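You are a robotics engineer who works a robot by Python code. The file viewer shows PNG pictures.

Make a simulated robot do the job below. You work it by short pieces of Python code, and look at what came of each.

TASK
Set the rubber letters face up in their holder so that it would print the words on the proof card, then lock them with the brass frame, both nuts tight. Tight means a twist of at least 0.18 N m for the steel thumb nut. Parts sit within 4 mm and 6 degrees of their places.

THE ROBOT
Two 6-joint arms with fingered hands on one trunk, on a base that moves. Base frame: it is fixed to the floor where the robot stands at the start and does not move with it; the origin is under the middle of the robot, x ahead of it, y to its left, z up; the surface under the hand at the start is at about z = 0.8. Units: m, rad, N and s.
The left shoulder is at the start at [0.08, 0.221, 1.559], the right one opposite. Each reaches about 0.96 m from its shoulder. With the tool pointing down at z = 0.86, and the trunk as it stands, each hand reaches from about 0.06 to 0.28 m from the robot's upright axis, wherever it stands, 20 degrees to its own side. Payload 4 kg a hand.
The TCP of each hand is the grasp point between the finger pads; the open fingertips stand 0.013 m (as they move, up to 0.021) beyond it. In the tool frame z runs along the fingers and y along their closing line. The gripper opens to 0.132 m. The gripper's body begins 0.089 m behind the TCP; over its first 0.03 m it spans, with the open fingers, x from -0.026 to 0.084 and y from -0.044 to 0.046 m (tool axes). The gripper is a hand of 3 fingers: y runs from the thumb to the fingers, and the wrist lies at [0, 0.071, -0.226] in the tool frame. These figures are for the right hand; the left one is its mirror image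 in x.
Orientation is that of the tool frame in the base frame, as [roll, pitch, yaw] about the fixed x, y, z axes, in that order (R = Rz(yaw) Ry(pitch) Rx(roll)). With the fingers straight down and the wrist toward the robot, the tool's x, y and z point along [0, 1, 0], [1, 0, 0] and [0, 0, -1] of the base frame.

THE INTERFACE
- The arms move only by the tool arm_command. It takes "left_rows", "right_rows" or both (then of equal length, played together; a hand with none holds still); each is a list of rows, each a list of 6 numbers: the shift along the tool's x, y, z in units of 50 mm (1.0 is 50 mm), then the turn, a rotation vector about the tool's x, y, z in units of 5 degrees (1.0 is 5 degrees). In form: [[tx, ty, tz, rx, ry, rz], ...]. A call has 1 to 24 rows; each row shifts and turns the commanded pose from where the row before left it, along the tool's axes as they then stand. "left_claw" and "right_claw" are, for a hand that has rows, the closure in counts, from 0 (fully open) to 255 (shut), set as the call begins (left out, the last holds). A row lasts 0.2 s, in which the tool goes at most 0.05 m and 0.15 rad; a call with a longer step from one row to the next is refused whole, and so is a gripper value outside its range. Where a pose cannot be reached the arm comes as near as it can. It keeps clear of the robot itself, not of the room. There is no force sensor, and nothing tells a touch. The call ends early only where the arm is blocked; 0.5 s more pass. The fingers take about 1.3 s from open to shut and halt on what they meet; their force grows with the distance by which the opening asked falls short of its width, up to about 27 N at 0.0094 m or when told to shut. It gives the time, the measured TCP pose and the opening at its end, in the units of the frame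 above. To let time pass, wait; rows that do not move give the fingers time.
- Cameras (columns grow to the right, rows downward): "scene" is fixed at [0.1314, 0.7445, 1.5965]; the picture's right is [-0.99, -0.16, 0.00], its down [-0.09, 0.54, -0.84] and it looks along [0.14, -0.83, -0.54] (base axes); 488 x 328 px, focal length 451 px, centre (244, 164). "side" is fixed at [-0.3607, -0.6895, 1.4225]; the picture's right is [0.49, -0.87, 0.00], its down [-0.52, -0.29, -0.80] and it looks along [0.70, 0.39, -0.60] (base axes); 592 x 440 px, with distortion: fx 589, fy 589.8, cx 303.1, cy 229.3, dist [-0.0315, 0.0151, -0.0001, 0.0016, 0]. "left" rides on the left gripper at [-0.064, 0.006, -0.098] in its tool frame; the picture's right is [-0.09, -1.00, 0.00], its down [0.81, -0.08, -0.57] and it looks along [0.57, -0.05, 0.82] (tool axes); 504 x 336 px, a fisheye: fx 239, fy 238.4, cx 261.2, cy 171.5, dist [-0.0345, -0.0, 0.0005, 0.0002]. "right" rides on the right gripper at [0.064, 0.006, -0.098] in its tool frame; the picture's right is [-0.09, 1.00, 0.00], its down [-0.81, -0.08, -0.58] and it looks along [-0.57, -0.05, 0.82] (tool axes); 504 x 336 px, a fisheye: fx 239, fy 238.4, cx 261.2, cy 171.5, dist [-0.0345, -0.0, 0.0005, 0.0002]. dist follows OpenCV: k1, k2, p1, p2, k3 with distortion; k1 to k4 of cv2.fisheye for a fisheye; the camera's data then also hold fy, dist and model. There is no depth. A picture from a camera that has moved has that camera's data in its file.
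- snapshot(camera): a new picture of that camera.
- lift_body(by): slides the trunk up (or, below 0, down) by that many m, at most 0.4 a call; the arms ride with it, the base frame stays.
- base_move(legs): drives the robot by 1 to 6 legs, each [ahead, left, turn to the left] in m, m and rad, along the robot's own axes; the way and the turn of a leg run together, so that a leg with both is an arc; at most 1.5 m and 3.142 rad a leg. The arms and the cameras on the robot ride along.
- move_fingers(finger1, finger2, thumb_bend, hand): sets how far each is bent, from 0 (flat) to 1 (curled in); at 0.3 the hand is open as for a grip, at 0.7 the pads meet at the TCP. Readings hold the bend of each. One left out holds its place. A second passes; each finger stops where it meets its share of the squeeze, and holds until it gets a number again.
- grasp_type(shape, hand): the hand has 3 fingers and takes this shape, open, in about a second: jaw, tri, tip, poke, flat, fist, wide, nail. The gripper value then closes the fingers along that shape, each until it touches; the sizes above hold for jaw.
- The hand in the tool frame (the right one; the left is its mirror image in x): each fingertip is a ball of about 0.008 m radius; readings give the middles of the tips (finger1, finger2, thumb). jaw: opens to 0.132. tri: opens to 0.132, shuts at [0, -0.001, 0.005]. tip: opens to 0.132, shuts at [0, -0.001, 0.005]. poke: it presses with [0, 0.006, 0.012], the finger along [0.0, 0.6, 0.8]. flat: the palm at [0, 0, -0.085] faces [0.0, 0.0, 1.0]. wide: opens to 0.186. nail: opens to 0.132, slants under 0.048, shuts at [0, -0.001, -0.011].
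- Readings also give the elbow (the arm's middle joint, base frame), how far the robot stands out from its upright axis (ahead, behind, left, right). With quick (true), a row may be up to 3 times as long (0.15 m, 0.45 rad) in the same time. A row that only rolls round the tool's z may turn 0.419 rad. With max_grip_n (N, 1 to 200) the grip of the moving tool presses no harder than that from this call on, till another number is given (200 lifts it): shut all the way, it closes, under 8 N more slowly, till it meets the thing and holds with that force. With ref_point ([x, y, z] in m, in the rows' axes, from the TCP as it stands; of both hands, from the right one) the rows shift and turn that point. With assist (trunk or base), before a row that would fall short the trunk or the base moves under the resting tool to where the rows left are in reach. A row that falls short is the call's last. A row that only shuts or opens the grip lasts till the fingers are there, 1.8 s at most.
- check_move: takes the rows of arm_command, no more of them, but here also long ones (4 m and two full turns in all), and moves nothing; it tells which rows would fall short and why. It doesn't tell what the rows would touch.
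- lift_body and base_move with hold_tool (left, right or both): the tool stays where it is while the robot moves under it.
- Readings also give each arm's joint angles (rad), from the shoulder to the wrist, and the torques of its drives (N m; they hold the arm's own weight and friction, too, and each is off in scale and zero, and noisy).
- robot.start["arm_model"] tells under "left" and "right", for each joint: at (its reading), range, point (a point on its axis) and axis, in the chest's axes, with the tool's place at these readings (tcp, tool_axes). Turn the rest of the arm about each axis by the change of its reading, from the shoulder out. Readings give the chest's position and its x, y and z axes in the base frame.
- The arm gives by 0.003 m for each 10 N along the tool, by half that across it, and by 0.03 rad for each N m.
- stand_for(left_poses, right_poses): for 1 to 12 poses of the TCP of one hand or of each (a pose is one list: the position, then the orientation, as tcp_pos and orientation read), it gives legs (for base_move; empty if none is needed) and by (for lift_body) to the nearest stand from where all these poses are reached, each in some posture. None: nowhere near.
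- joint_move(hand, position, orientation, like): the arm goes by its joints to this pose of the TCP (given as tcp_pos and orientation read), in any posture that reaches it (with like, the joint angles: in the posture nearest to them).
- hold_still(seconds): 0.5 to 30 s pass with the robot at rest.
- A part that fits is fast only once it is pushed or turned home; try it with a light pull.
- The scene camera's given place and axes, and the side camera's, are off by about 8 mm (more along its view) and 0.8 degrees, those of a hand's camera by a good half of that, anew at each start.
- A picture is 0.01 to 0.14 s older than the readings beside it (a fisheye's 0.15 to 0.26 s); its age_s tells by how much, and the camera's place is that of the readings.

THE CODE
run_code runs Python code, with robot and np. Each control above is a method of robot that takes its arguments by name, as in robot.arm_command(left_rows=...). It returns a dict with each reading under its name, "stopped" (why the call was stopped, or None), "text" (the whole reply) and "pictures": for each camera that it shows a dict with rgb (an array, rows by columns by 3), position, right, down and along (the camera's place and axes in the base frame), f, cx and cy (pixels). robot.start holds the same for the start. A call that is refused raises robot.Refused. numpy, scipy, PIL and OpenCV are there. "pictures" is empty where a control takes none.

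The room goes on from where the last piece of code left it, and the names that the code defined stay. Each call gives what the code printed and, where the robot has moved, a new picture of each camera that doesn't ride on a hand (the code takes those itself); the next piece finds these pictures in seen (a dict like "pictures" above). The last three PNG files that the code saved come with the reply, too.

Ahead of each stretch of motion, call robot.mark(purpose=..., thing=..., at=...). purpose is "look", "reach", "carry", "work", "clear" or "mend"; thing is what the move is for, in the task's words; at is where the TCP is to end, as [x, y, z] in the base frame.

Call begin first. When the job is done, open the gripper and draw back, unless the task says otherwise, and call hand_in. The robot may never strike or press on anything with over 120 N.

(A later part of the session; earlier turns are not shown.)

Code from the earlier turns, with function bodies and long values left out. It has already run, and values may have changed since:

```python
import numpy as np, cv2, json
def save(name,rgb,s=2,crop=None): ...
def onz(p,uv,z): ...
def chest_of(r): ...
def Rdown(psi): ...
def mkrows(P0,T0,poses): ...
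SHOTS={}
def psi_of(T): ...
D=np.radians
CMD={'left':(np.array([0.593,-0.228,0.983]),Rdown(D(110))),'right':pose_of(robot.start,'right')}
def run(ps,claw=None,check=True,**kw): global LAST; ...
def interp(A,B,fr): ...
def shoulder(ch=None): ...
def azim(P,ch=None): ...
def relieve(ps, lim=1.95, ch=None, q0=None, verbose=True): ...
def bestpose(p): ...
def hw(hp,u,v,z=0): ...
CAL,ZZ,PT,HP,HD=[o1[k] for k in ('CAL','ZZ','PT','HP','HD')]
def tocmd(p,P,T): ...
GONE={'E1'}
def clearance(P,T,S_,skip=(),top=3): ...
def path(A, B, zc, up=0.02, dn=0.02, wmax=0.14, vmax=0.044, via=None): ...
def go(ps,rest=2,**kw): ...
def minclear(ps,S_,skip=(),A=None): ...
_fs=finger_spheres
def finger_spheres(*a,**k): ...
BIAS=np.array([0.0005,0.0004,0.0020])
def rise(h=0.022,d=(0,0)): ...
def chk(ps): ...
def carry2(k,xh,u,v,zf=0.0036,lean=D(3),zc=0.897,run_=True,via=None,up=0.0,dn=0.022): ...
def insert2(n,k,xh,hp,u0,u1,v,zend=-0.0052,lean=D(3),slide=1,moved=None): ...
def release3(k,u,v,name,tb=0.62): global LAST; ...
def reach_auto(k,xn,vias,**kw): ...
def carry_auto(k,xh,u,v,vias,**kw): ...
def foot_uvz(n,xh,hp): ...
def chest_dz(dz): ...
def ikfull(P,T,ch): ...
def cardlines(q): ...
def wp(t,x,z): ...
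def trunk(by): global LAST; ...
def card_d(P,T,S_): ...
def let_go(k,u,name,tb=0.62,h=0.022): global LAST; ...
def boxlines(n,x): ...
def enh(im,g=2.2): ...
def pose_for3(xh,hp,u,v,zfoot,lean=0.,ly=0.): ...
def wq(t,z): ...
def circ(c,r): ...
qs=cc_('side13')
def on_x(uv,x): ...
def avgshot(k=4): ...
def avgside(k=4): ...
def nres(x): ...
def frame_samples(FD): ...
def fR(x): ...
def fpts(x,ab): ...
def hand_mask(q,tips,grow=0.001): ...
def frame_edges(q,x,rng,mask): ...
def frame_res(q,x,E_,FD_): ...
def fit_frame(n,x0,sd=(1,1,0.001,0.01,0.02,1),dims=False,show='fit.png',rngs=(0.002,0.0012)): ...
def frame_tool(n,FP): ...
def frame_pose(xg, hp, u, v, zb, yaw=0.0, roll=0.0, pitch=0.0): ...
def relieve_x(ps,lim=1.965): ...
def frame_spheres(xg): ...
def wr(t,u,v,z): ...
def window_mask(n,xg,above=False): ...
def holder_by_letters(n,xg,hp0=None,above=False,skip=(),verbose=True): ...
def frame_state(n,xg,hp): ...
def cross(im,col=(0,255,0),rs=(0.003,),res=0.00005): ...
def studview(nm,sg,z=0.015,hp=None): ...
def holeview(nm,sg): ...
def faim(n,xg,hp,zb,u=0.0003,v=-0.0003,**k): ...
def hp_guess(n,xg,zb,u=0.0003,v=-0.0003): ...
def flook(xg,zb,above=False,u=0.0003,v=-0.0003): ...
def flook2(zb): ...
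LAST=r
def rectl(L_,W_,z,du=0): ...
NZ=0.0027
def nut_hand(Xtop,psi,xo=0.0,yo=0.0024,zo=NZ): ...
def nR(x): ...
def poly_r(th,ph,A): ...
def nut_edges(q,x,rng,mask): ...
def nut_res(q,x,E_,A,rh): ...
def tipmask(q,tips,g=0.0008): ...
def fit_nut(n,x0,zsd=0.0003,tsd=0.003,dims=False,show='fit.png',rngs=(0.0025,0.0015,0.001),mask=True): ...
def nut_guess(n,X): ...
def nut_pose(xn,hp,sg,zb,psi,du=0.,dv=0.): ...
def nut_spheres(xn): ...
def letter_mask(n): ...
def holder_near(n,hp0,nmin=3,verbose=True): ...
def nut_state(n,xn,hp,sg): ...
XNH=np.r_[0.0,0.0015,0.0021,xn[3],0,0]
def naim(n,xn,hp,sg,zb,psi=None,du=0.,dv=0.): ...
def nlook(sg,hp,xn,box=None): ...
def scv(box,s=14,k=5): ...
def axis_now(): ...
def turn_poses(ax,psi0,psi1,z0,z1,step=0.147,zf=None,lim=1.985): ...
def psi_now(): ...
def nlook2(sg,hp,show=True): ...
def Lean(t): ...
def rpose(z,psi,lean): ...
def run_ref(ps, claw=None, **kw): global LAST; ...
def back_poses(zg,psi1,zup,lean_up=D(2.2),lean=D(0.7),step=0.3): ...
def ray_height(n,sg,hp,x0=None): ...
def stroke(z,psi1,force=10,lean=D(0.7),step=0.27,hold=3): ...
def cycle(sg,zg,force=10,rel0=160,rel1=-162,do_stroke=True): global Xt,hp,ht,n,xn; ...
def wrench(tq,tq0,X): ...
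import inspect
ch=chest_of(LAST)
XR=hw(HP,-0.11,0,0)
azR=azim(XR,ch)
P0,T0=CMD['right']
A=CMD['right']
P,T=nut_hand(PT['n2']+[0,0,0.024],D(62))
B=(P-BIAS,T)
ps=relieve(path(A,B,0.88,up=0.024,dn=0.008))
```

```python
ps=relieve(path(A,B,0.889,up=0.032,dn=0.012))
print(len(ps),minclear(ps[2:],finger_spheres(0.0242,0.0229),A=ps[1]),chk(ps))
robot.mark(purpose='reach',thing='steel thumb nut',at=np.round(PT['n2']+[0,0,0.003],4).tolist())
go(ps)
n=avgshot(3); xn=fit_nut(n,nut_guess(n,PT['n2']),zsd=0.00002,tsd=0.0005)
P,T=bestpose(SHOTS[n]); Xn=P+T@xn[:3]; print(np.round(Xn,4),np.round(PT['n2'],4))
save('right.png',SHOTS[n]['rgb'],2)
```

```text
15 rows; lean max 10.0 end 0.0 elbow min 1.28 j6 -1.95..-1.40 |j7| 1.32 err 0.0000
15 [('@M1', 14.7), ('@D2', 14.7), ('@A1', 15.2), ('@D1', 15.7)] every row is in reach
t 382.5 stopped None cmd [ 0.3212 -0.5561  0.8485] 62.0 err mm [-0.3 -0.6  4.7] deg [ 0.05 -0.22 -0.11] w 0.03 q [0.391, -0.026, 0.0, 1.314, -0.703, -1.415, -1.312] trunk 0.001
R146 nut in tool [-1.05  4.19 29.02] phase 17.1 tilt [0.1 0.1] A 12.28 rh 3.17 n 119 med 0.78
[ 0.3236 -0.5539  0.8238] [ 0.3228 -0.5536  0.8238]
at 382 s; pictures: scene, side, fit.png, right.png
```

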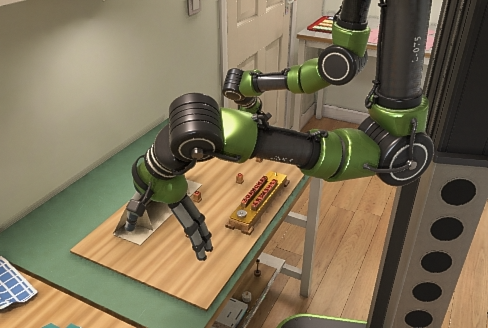

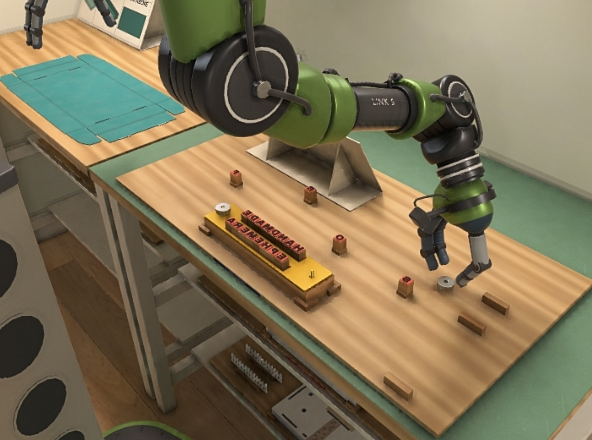

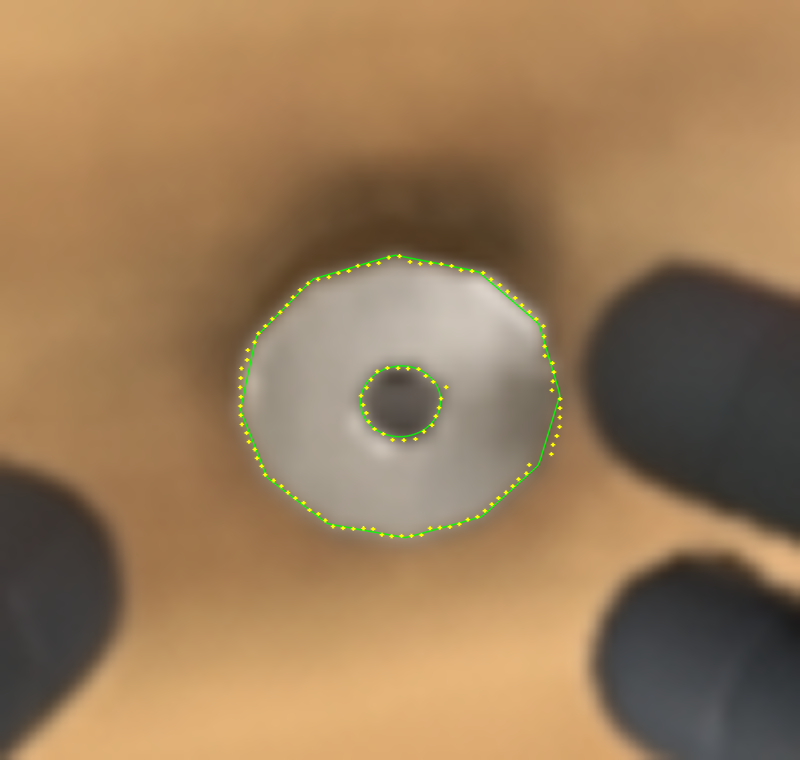

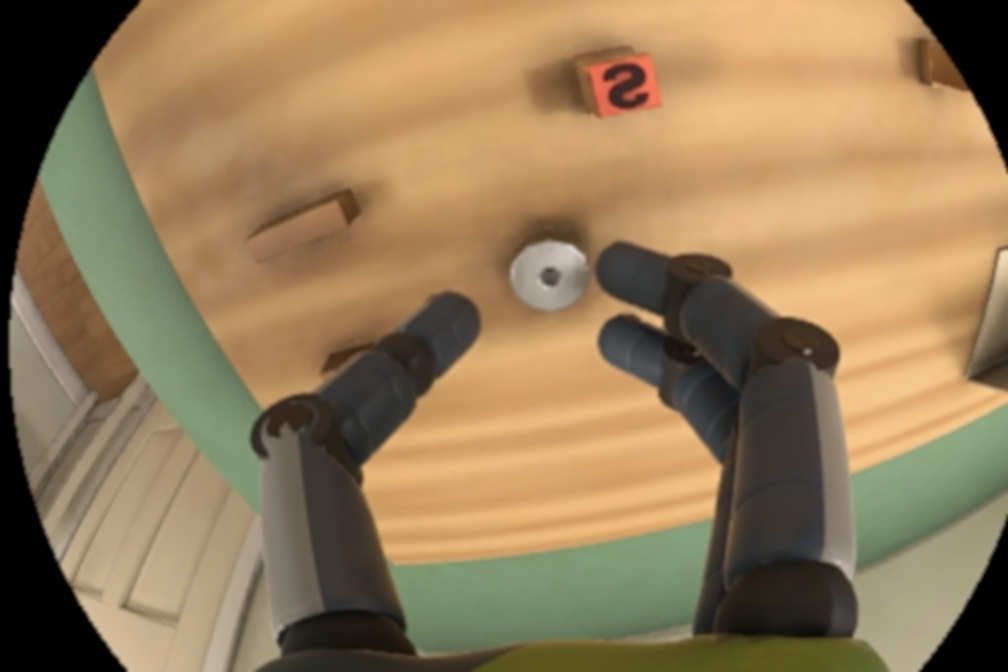

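```python
A=CMD['right']; B=tocmd(SHOTS[n],*nut_hand(Xn,D(62),zo=NZ-0.0002)); print(np.round(B[0],4), np.round(bestpose(SHOTS[n])[0]-A[0],4))
ps=interp(A,B,[(1,0.4),(1,0.8),1])
go(ps)
n=avgshot(3); xn=fit_nut(n,nut_guess(n,Xn),zsd=0.0003,tsd=0.0005)
print(LAST['right_fingertips'],LAST['right_joint torques'])
save('right.png',SHOTS[n]['rgb'],2)
```

```text
[ 0.323  -0.555   0.8219] [-0.0005 -0.001   0.0043]
t 384.0 stopped None cmd [ 0.323  -0.555   0.8219] 62.1 err mm [-0.8 -1.1  5.6] deg [ 0.1  -0.32 -0.25] w 0.0291 q [0.384, 0.01, 0.0, 1.187, -0.714, -1.351, -1.248] trunk 0.001
R147 nut in tool [ 1.73  2.03 -0.29] phase 16.5 tilt [0.1 0.1] A 12.13 rh 3.10 n 120 med 0.80
[[0.0122, 0.0234, 0.0053], [-0.0117, 0.0233, 0.0043], [0.0001, -0.0238, 0.0045]] [-0.66, 6.67, 0.27, 4.79, -0.23, -0.11, 0.14]
at 384 s; pictures: scene, side, fit.png, right.png
```

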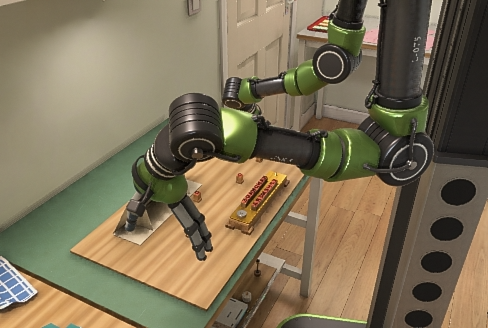

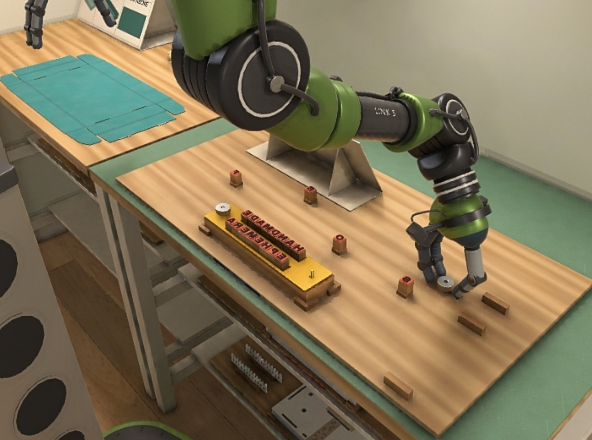

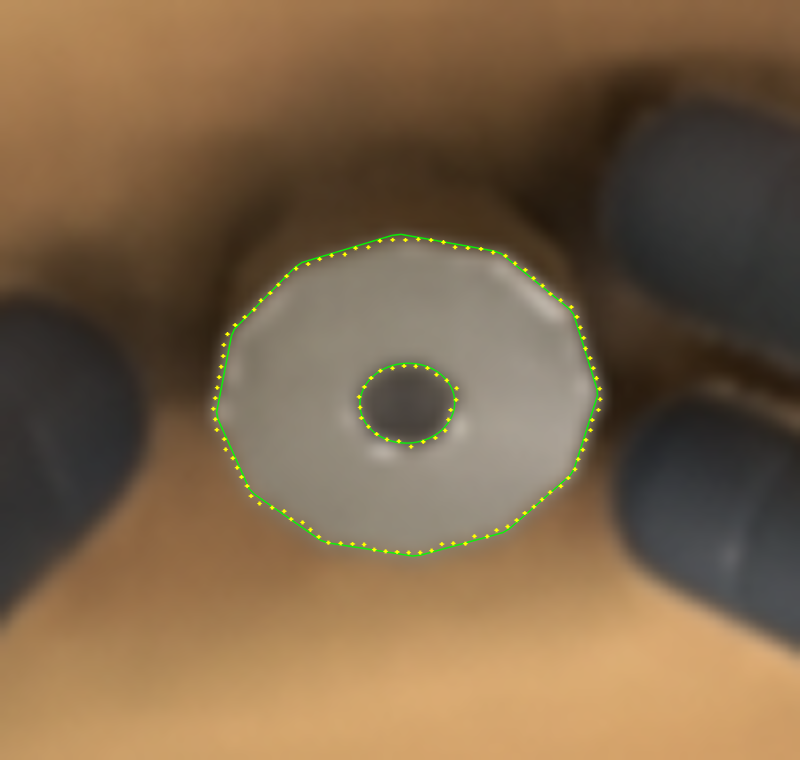

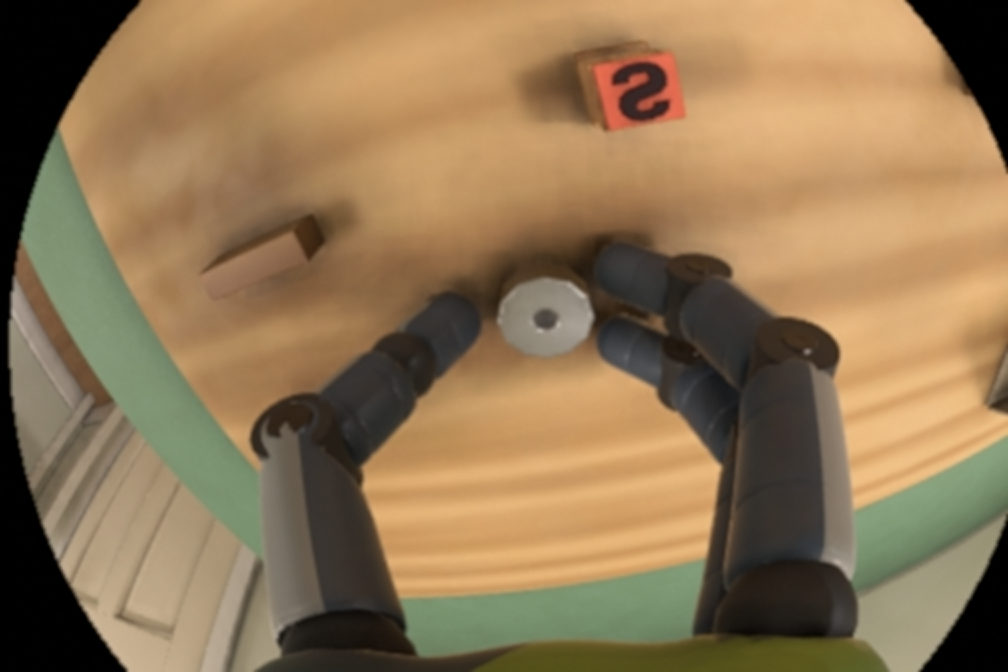

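```python
robot.mark(purpose='reach',thing='steel thumb nut',at=np.round(PT['n2']+[0,0,0.003],4).tolist())
r=run([CMD['right']]*3,claw=255,max_grip_n=10); print(r['right_fingertips'])
GONE.add('n2')
A=CMD['right']; psiS=azR+D(160); P,T=nut_pose(XNH,HP,-1,0.021,psiS); B=(P-BIAS,T)
ps=relieve(path(A,B,0.872,up=0.036,dn=0.004))
print(len(ps),minclear(ps[1:],np.r_[finger_spheres(0.015,0.0175),nut_spheres(XNH)],A=ps[0]),chk(ps))
for p in ps: print(np.round(p[0],3),round(np.degrees(psi_of(p[1]))))
n=avgshot(3); xn=fit_nut(n,XNH,zsd=0.0005,tsd=0.02)
```

```text
t 385.3 stopped None cmd [ 0.323  -0.555   0.8219] 62.1 err mm [ 0.9 -0.   2.5] deg [ 0.15 -0.22 -0.25] w 0.017 q [0.384, 0.012, 0.0, 1.185, -0.712, -1.351, -1.248] trunk 0.001
[[0.0114, 0.0157, 0.0049], [-0.0113, 0.017, 0.0045], [-0.001, -0.0163, 0.003]]
15 rows; lean max 0.0 end 0.0 elbow min 1.21 j6 -1.43..-0.67 |j7| 2.22 err 0.0000
15 [('stud-1', 6.0), ('S', 20.8), ('holder', 21.0), ('@E4', 21.8)] every row is in reach
[ 0.323 -0.555  0.835] 62
[ 0.323 -0.555  0.858] 62
[ 0.314 -0.541  0.871] 70
[ 0.305 -0.526  0.875] 77
[ 0.296 -0.512  0.876] 85
[ 0.288 -0.498  0.877] 92
[ 0.279 -0.483  0.877] 100
[ 0.27  -0.469  0.878] 107
[ 0.261 -0.455  0.878] 115
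[ 0.252 -0.44   0.879] 123
[ 0.243 -0.426  0.879] 130
[ 0.234 -0.412  0.879] 138
[ 0.225 -0.397  0.879] 145
[ 0.217 -0.383  0.877] 153
[ 0.217 -0.383  0.873] 153
R148 nut in tool [ 1.87  2.47 -1.33] phase 18.0 tilt [0.6 2.6] A 12.11 rh 3.19 n 76 med 0.50
at 385 s; pictures: scene, side, fit.png
```

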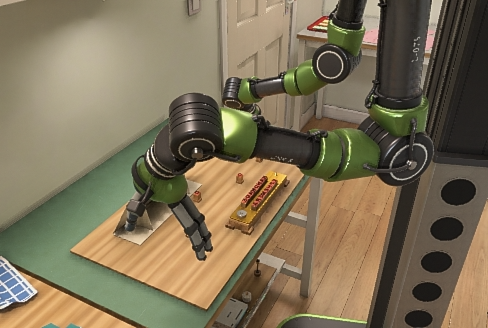

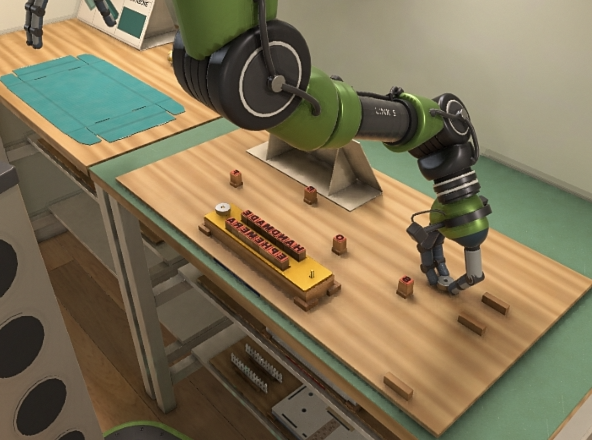

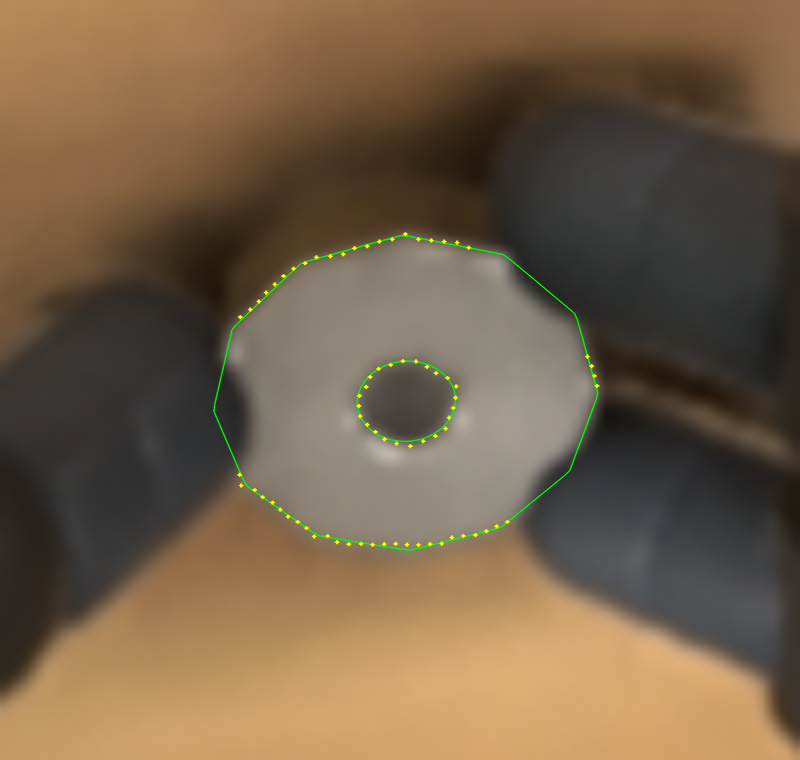

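```python
robot.mark(purpose='carry',thing='steel thumb nut',at=np.round(hw(HP,-0.11,0,0.022),4).tolist())
go(ps)
n,xn,hp,U=nlook(-1,HP.copy(),XNH)
save('right.png',SHOTS[n]['rgb'],2)
AX=axis_now(); AZ=azim(AX,chest_of(LAST))
P0,T0=CMD['right']
for z in (0.859,0.8542):
    tps=[(np.r_[P0[:2],z],T0)]+relieve([rpose(z,AZ+D(r),D(0.7)) for r in list(np.arange(140,-90,-20))+[-95,-100,-105,-110,-115,-120,-130,-140]],verbose=False,lim=1.985)
    print(len(tps),robot.check_move(right_rows=mkrows(P0,T0,tps))['text'].split('\n')[0])
```

```text
t 389.2 stopped None cmd [ 0.2166 -0.3829  0.8729] 152.7 err mm [-0.6  0.1  3.9] deg [-0.06  0.26  0.2 ] w 0.0155 q [-0.098, -0.616, 0.0, 1.826, -0.579, -0.684, -2.215] trunk 0.001
R149 nut in tool [-0.81  2.75  2.31] phase 20.6 tilt [ 0.9 -2.3] A 12.09 rh 3.21 n 73 med 0.90
{'E4': ([0.3, -0.4], 9), 'H1': ([0.1, 0.1], 10), 'P': ([-0.1, -0.2], 8), 'A3': ([-0.1, -0.0], 9), 'H2': ([-0.2, -0.1], 11), 'N': ([0.2, 0.4], 13), 'E2': ([-0.1, 0.1], 10), 'D2': ([-0.0, 0.0], 9)} holder d [-1.32 -1.68 -0.46] -0.18
nut bottom off the stud axis (u,v) and height [ 0.41  1.02 23.31]
   by this fit nut bottom off the stud axis (u,v) and height [ 1.39 -0.09 23.1 ]
[[0.0127, 0.0146, 0.0047], [-0.0113, 0.017, 0.0045], [0.0, -0.016, 0.0037]] [-0.24, -4.11, 0.09, 6.25, -0.07, 0.38, 0.06]
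21 right hand would fall short: row 15, 16, 17, 18, 19, 20, 21 (row 15: the arm would meet the robot's body; short by 0.0 m and 0.052 rad; no clear posture reaches the last pose from here; it does with the base 0.1 m ahead and 0.0 to the left; it does with the tool turned by [-0.227, -0.14, 0.0] rad about the base axes; with assist the robot looks for a place from which the rows are in reach)
21 right hand would fall short: row 16, 17, 18, 19, 20, 21 (row 16: the arm would meet the robot's body; short by 0.0 m and 0.105 rad; no clear posture reaches the last pose from here; it does with the base 0.1 m ahead and 0.0 to the left; it does with the tool turned by [-0.227, -0.14, 0.0] rad about the base axes; with assist the robot looks for a place from which the rows are in reach)
at 389 s; pictures: scene, side, fit.png, right.png
```

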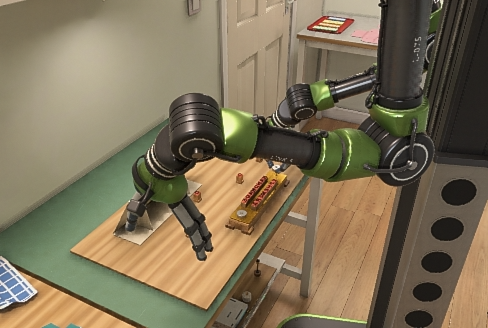

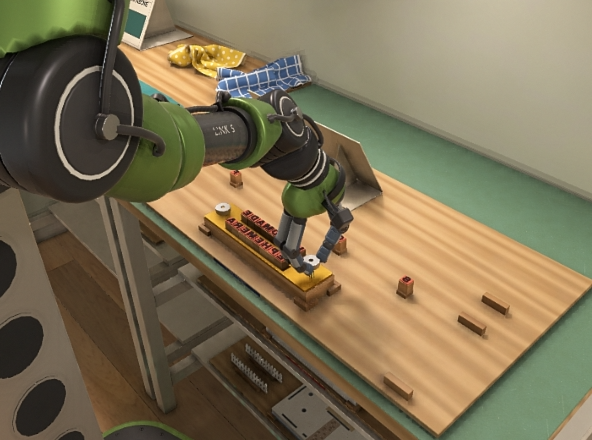

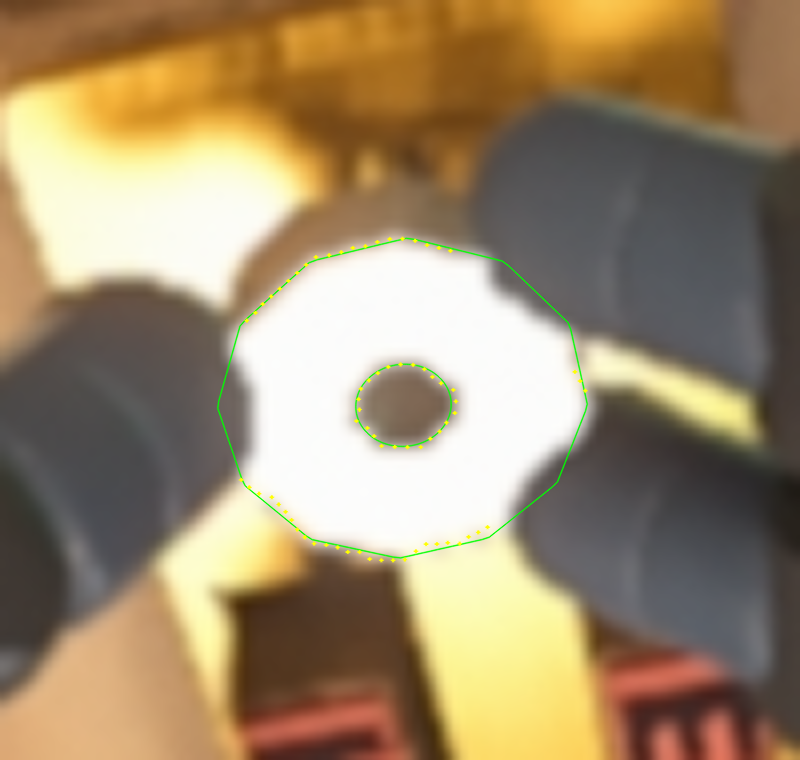

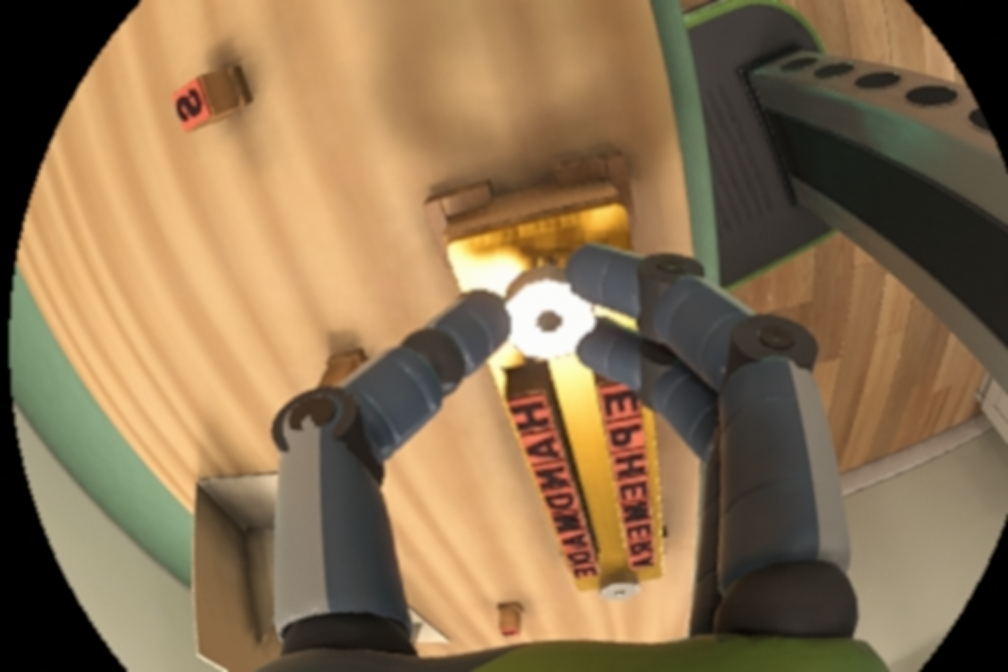

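```python
keys=[k for k in SHOTS if k.startswith('R') and k[1:].isdigit() and int(k[1:])>=126]
for k in keys:
    s=SHOTS[k]; Pc,Tc=s['cmd']; print(k,np.round(Pc,4),round(np.degrees(psi_of(Tc))),np.round(np.array(s['tips'])[:,1],4),end=' ')
    if abs(s['tips'][2][1])<0.03 and Pc[2]<0.88:
        try:
            x=fit_nut(k,XNH,zsd=0.00003,tsd=0.005,show=None)
        except Exception as e: print(e)
    else: print()
```

```text
R126 [ 0.4197 -0.4092  0.8236] 96 [ 0.0234  0.0224 -0.0242] R126 nut in tool [0.06 3.47 2.1 ] phase 0.9 tilt [-0.2 -0. ] A 12.13 rh 3.40 n 115 med 0.66
R127 [ 0.4197 -0.4092  0.8456] 96 [ 0.0149  0.015  -0.0172] R127 nut in tool [0.06 2.   2.1 ] phase 2.3 tilt [-0.1  0.5] A 12.05 rh 3.28 n 76 med 0.56
R128 [ 0.2861 -0.173   0.8732] -164 [ 0.0149  0.0152 -0.0172] R128 nut in tool [0.05 1.37 2.1 ] phase 5.0 tilt [-0.1 -1.2] A 12.25 rh 3.12 n 79 med 0.88
R129 [ 0.2848 -0.1721  0.8673] -164 [ 0.0149  0.0152 -0.0172] R129 nut in tool [0.07 1.35 2.1 ] phase 2.4 tilt [-0.  -1.4] A 12.20 rh 3.12 n 79 med 0.94
R130 [ 0.2851 -0.172   0.8632] -164 [ 0.0149  0.0152 -0.0172] R130 nut in tool [0.05 1.38 2.1 ] phase 3.0 tilt [-0.  -0.5] A 12.28 rh 3.14 n 78 med 0.89
R131 [ 0.2846 -0.1721  0.8589] -164 [ 0.0149  0.0142 -0.0179] R131 nut in tool [0.23 1.13 2.1 ] phase 5.2 tilt [ 0.1 -0.8] A 12.21 rh 3.22 n 77 med 0.53
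R132 [ 0.2821 -0.1728  0.8579] 16 [ 0.0149  0.0142 -0.0171] R132 nut in tool [0.06 1.46 2.1 ] phase 3.7 tilt [ 1.9 -0.3] A 12.40 rh 3.11 n 76 med 0.56
R133 [ 0.284  -0.1714  0.8571] -124 [ 0.0149  0.0142 -0.0171] R133 nut in tool [0.04 1.5  2.1 ] phase 5.1 tilt [-0.1 -2.3] A 12.47 rh 2.91 n 71 med 0.38
R134 [ 0.2846 -0.1721  0.8565] -164 [ 0.0244  0.023  -0.0254] R134 nut in tool [0.78 1.48 2.1 ] phase 23.8 tilt [ 0.1 -1.7] A 12.08 rh 3.34 n 119 med 0.59
R135 [ 0.2841 -0.1714  0.8547] -126 [ 0.015   0.015  -0.0163] R135 nut in tool [-1.24  1.93  2.1 ] phase 24.4 tilt [-0.1 -3.1] A 12.61 rh 2.99 n 68 med 0.49
R136 [ 0.2846 -0.1721  0.8552] -164 [ 0.0232  0.0241 -0.0244] R136 nut in tool [-0.31  1.07  2.1 ] phase 12.9 tilt [ 0.2 -2.5] A 12.08 rh 3.36 n 119 med 0.66
R137 [ 0.2841 -0.1714  0.8552] -126 [ 0.0143  0.0159 -0.0159] R137 nut in tool [-0.77  2.62  2.1 ] phase 4.4 tilt [-0.2 -2. ] A 12.54 rh 2.98 n 67 med 0.39
R138 [ 0.2846 -0.1721  0.8552] -167 [ 0.0242  0.0229 -0.0242] R138 nut in tool [1.69 2.56 2.1 ] phase 24.8 tilt [ 0.  -1.7] A 12.01 rh 3.28 n 120 med 0.51
R139 [ 0.2841 -0.1714  0.8545] -126 [ 0.016   0.0149 -0.0159] R139 nut in tool [0.28 2.44 2.1 ] phase 24.4 tilt [ 0.  -2.4] A 12.51 rh 2.99 n 70 med 0.48
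R140 [ 0.2846 -0.1721  0.8542] -167 [ 0.0227  0.0225 -0.0247] R140 nut in tool [2.42 2.16 2.1 ] phase 12.7 tilt [-0.  -0.6] A 12.01 rh 3.32 n 118 med 0.49
R141 [ 0.2841 -0.1714  0.8542] -126 [ 0.0107  0.0209 -0.0143] R141 nut in tool [-1.66  1.23  2.1 ] phase 22.0 tilt [-0.1 -0. ] A 12.10 rh 3.50 n 24 med 1.08
R142 [ 0.282  -0.1723  0.8542] -4 [ 0.0229  0.0227 -0.0242] R142 nut in tool [0.74 2.5  2.1 ] phase 17.3 tilt [ 1.3 -2.6] A 12.10 rh 3.16 n 120 med 0.54
R143 [ 0.2821 -0.1721  0.8542] -17 [ 0.0133  0.0166 -0.0162] R143 nut in tool [-0.73  2.94  2.1 ] phase 12.9 tilt [-0.1 -2. ] A 12.19 rh 3.29 n 71 med 0.54
R144 [ 0.2822 -0.1718  0.8542] -27 [ 0.0133  0.017  -0.0162] R144 nut in tool [-1.35  3.18  2.1 ] phase 8.8 tilt [-0.1 -1.5] A 12.34 rh 3.26 n 71 med 0.64
R145 [ 0.2822 -0.1718  0.8542] -27 [ 0.0212  0.0211 -0.021 ] R145 nut in tool [-0.27  3.5   2.1 ] phase 5.2 tilt [-0.2 -2.5] A 12.35 rh 3.22 n 110 med 0.65
R146 [ 0.3212 -0.5561  0.8485] 62 [ 0.0234  0.0236 -0.0251] R146 nut in tool [-0.28  2.33  2.1 ] phase 8.0 tilt [-0. -0.] A 12.10 rh 3.45 n 20 med 1.35
R147 [ 0.323  -0.555   0.8219] 62 [ 0.0234  0.0233 -0.0238] R147 nut in tool [0.18 1.98 2.1 ] phase 16.3 tilt [0.  2.2] A 12.56 rh 3.21 n 120 med 0.43
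R148 [ 0.323  -0.555   0.8219] 62 [ 0.0157  0.017  -0.0163] R148 nut in tool [-0.29  2.44  2.1 ] phase 17.9 tilt [0.3 0.2] A 12.25 rh 3.23 n 78 med 0.77
R149 [ 0.2166 -0.3829  0.8729] 153 [ 0.0146  0.017  -0.016 ] R149 nut in tool [-0.68  2.75  2.1 ] phase 20.5 tilt [ 0.1 -1.2] A 12.11 rh 3.22 n 73 med 0.90
at 389 s; pictures: none, as the robot has not moved
```

```python
XNH1=XNH.copy(); XNH=np.array([-0.0008,0.00272,0.0022,0.36,0,0])
B=naim(n,XNH,hp,-1,0.0162); print(np.round(B[0]-CMD['right'][0],4))
go(interp(CMD['right'],B,[(1,0.5),1]))
n,xn,hp,U=nlook(-1,hp,XNH)
save('right.png',SHOTS[n]['rgb'],2)
```

```text
[-0.0004 -0.0013 -0.007 ]
t 390.3 stopped None cmd [ 0.2162 -0.3843  0.8659] 152.7 err mm [-1.3  0.5  3.9] deg [ 0.09 -0.18  0.09] w 0.0155 q [-0.087, -0.613, 0.0, 1.799, -0.593, -0.651, -2.201] trunk 0.001
R150 nut in tool [-0.75  2.76  2.36] phase 19.5 tilt [ 0.2 -0.8] A 12.09 rh 3.24 n 73 med 0.66
{'E4': ([0.2, -0.5], 11), 'H1': ([0.1, 0.0], 10), 'P': ([-0.1, -0.3], 9), 'A3': ([0.1, 0.0], 10), 'H2': ([-0.2, -0.1], 12), 'N': ([0.1, 0.4], 12), 'E2': ([-0.3, 0.2], 11), 'D2': ([0.0, 0.1], 10)} holder d [-0.49 -1.47 -0.87] -0.17
nut bottom off the stud axis (u,v) and height [-0.16 -0.79 16.43]
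   by this fit nut bottom off the stud axis (u,v) and height [-0.2  -0.84 16.27]
[[0.0127, 0.0146, 0.0047], [-0.0113, 0.017, 0.0045], [0.0, -0.016, 0.0037]] [-0.83, -4.21, 0.32, 5.39, -0.2, 0.32, 0.07]
at 390 s; pictures: scene, side, fit.png, right.png
```

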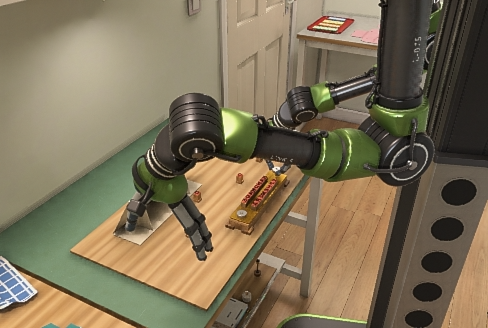

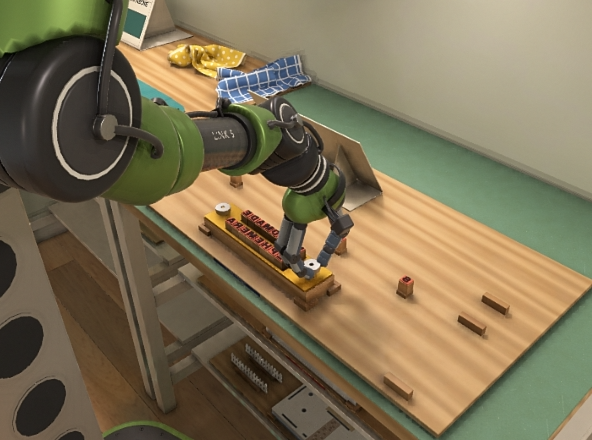

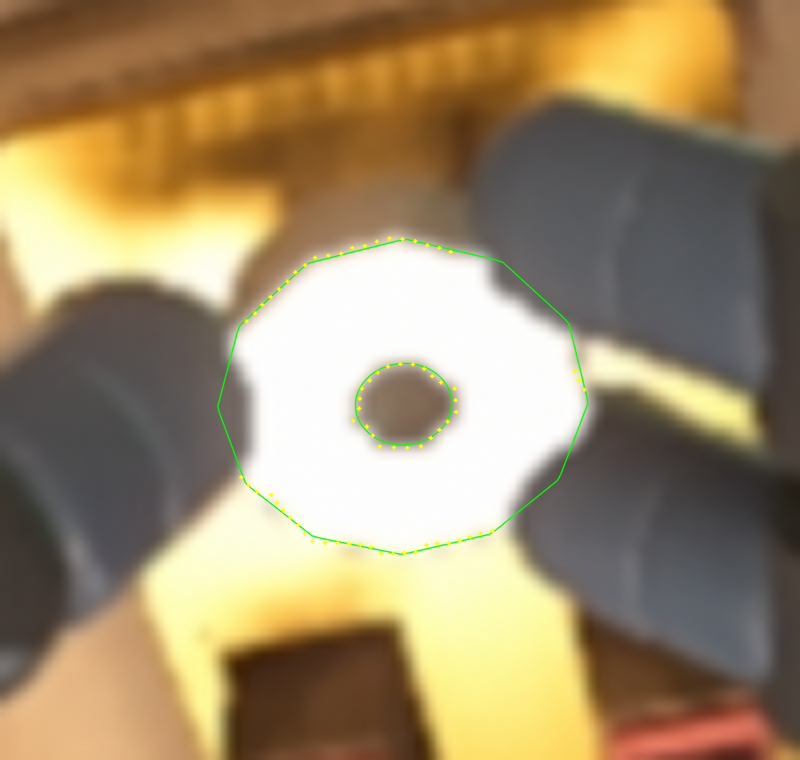

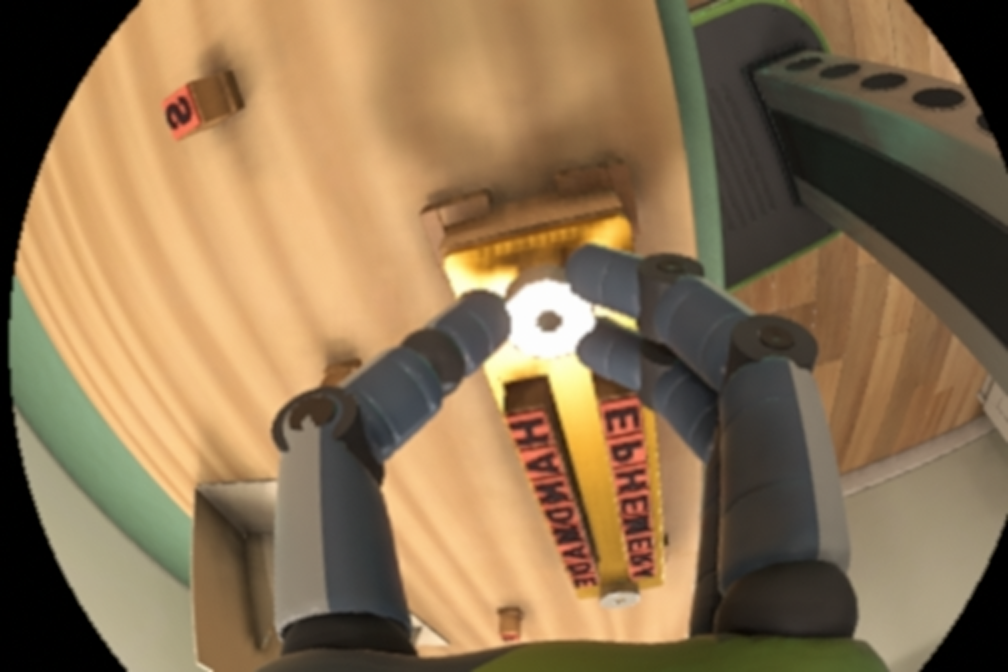

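```python
B=naim(n,XNH,hp,-1,0.0115); print(np.round(B[0]-CMD['right'][0],4))
go(interp(CMD['right'],B,[(1,0.1),(1,0.3),(1,0.65),1]))
n,xn,hp,U=nlook(-1,hp,XNH)
save('right.png',SHOTS[n]['rgb'],2)
```

```text
[ 0.0009 -0.0001 -0.0049]
t 391.8 stopped None cmd [ 0.2171 -0.3844  0.8609] 152.7 err mm [-0.6  0.7  4. ] deg [-0.01  0.09  0.15] w 0.0155 q [-0.08, -0.599, 0.0, 1.778, -0.59, -0.649, -2.211] trunk 0.001
R151 nut in tool [-0.51  2.85  1.98] phase 19.7 tilt [-0.7 -0.4] A 12.10 rh 3.19 n 73 med 0.62
{'E4': ([0.2, -0.4], 10), 'H1': ([0.1, 0.1], 10), 'P': ([-0.1, -0.1], 10), 'A3': ([-0.0, 0.0], 11), 'H2': ([-0.1, -0.1], 14), 'N': ([0.2, 0.3], 14), 'E2': ([-0.2, 0.1], 11), 'D2': ([-0.0, -0.0], 11)} holder d [-0.47 -1.4  -0.56] -0.1
nut bottom off the stud axis (u,v) and height [-0.45  0.45 11.32]
   by this fit nut bottom off the stud axis (u,v) and height [-0.71  0.27 11.54]
[[0.0127, 0.0146, 0.0047], [-0.0113, 0.017, 0.0045], [0.0, -0.016, 0.0037]] [-0.62, -3.75, 0.45, 5.48, -0.24, 0.23, 0.01]
at 392 s; pictures: scene, side, fit.png, right.png
```

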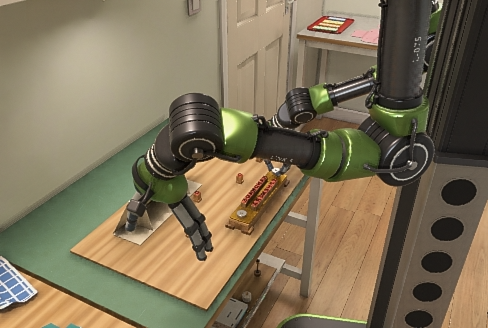

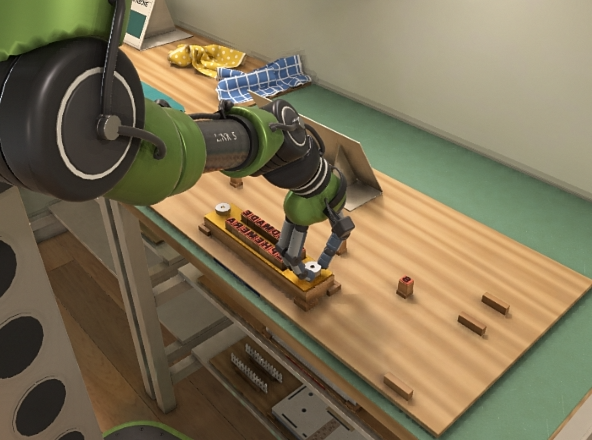

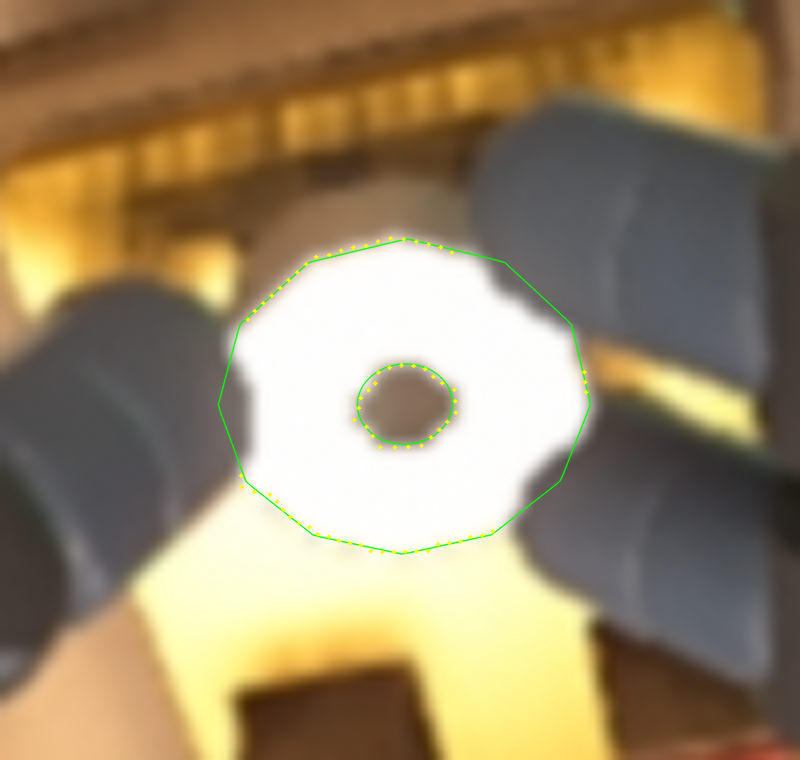

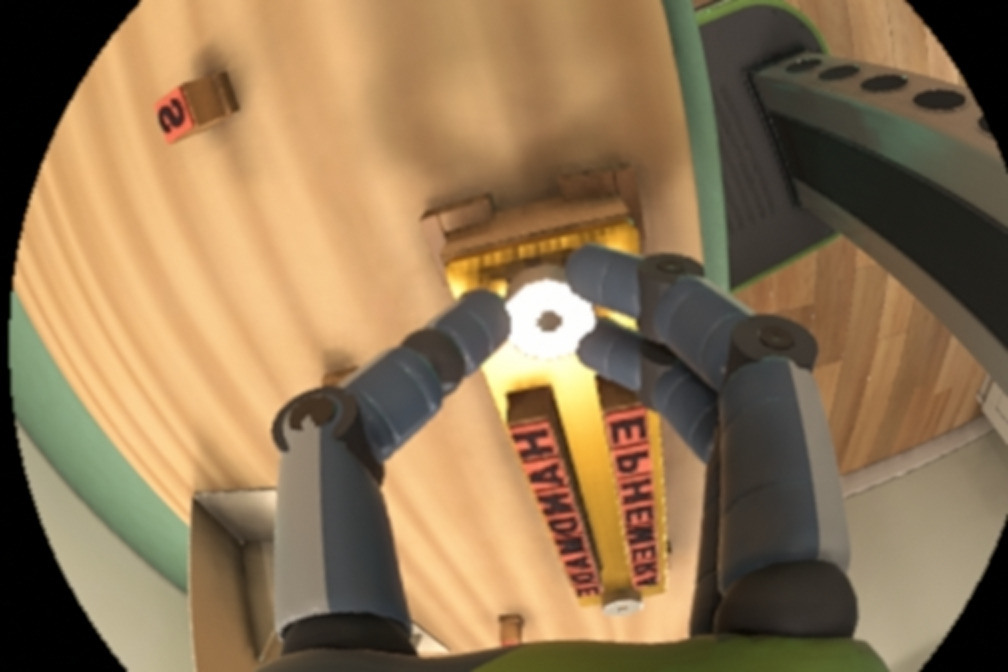

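```python
B=naim(n,XNH,hp,-1,0.0070,du=-0.0002,dv=0.0002); print(np.round(B[0]-CMD['right'][0],4))
go(interp(CMD['right'],B,[(1,0.4),(1,0.75),1]))
n,xn,hp,U=nlook(-1,hp,XNH); ray_height(n,-1,hp)
save('right.png',SHOTS[n]['rgb'],2)
```

```text
[-0.0002  0.0003 -0.0043]
t 393.1 stopped None cmd [ 0.2168 -0.3841  0.8566] 152.7 err mm [ 0.8 -0.6  4.5] deg [ 0.12 -0.1   0.2 ] w 0.0155 q [-0.086, -0.6, 0.0, 1.766, -0.607, -0.634, -2.185] trunk 0.001
R152 nut in tool [-0.79  2.32  2.18] phase 19.7 tilt [-1.2 -0.5] A 12.10 rh 3.32 n 72 med 0.56
{'E4': ([0.2, -0.4], 10), 'H1': ([0.1, 0.2], 9), 'P': ([-0.1, -0.2], 9), 'A3': ([-0.0, -0.1], 10), 'H2': ([-0.2, -0.0], 12), 'N': ([0.1, 0.4], 13), 'E2': ([-0.4, 0.2], 11), 'D2': ([0.1, -0.0], 11)} holder d [-1.12  0.09 -0.87] -0.07
nut bottom off the stud axis (u,v) and height [ 0.3  -0.04  7.91]
   by this fit nut bottom off the stud axis (u,v) and height [0.24 0.35 7.93]
[[0.0127, 0.0146, 0.0047], [-0.0123, 0.0165, 0.0052], [0.0, -0.016, 0.0037]] [-0.48, -5.21, 0.54, 3.97, 0.07, -0.14, 0.05]
R152 nut in tool [-0.59  2.37  1.87] phase 19.3 tilt [-0.3 -0.1] A 12.10 rh 3.33 n 71 med 0.54
   top height 20.64 (miss 0.23) in tool [-0.51  2.37  1.75] world phase 13.6
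at 393 s; pictures: scene, side, fit.png, right.png
```

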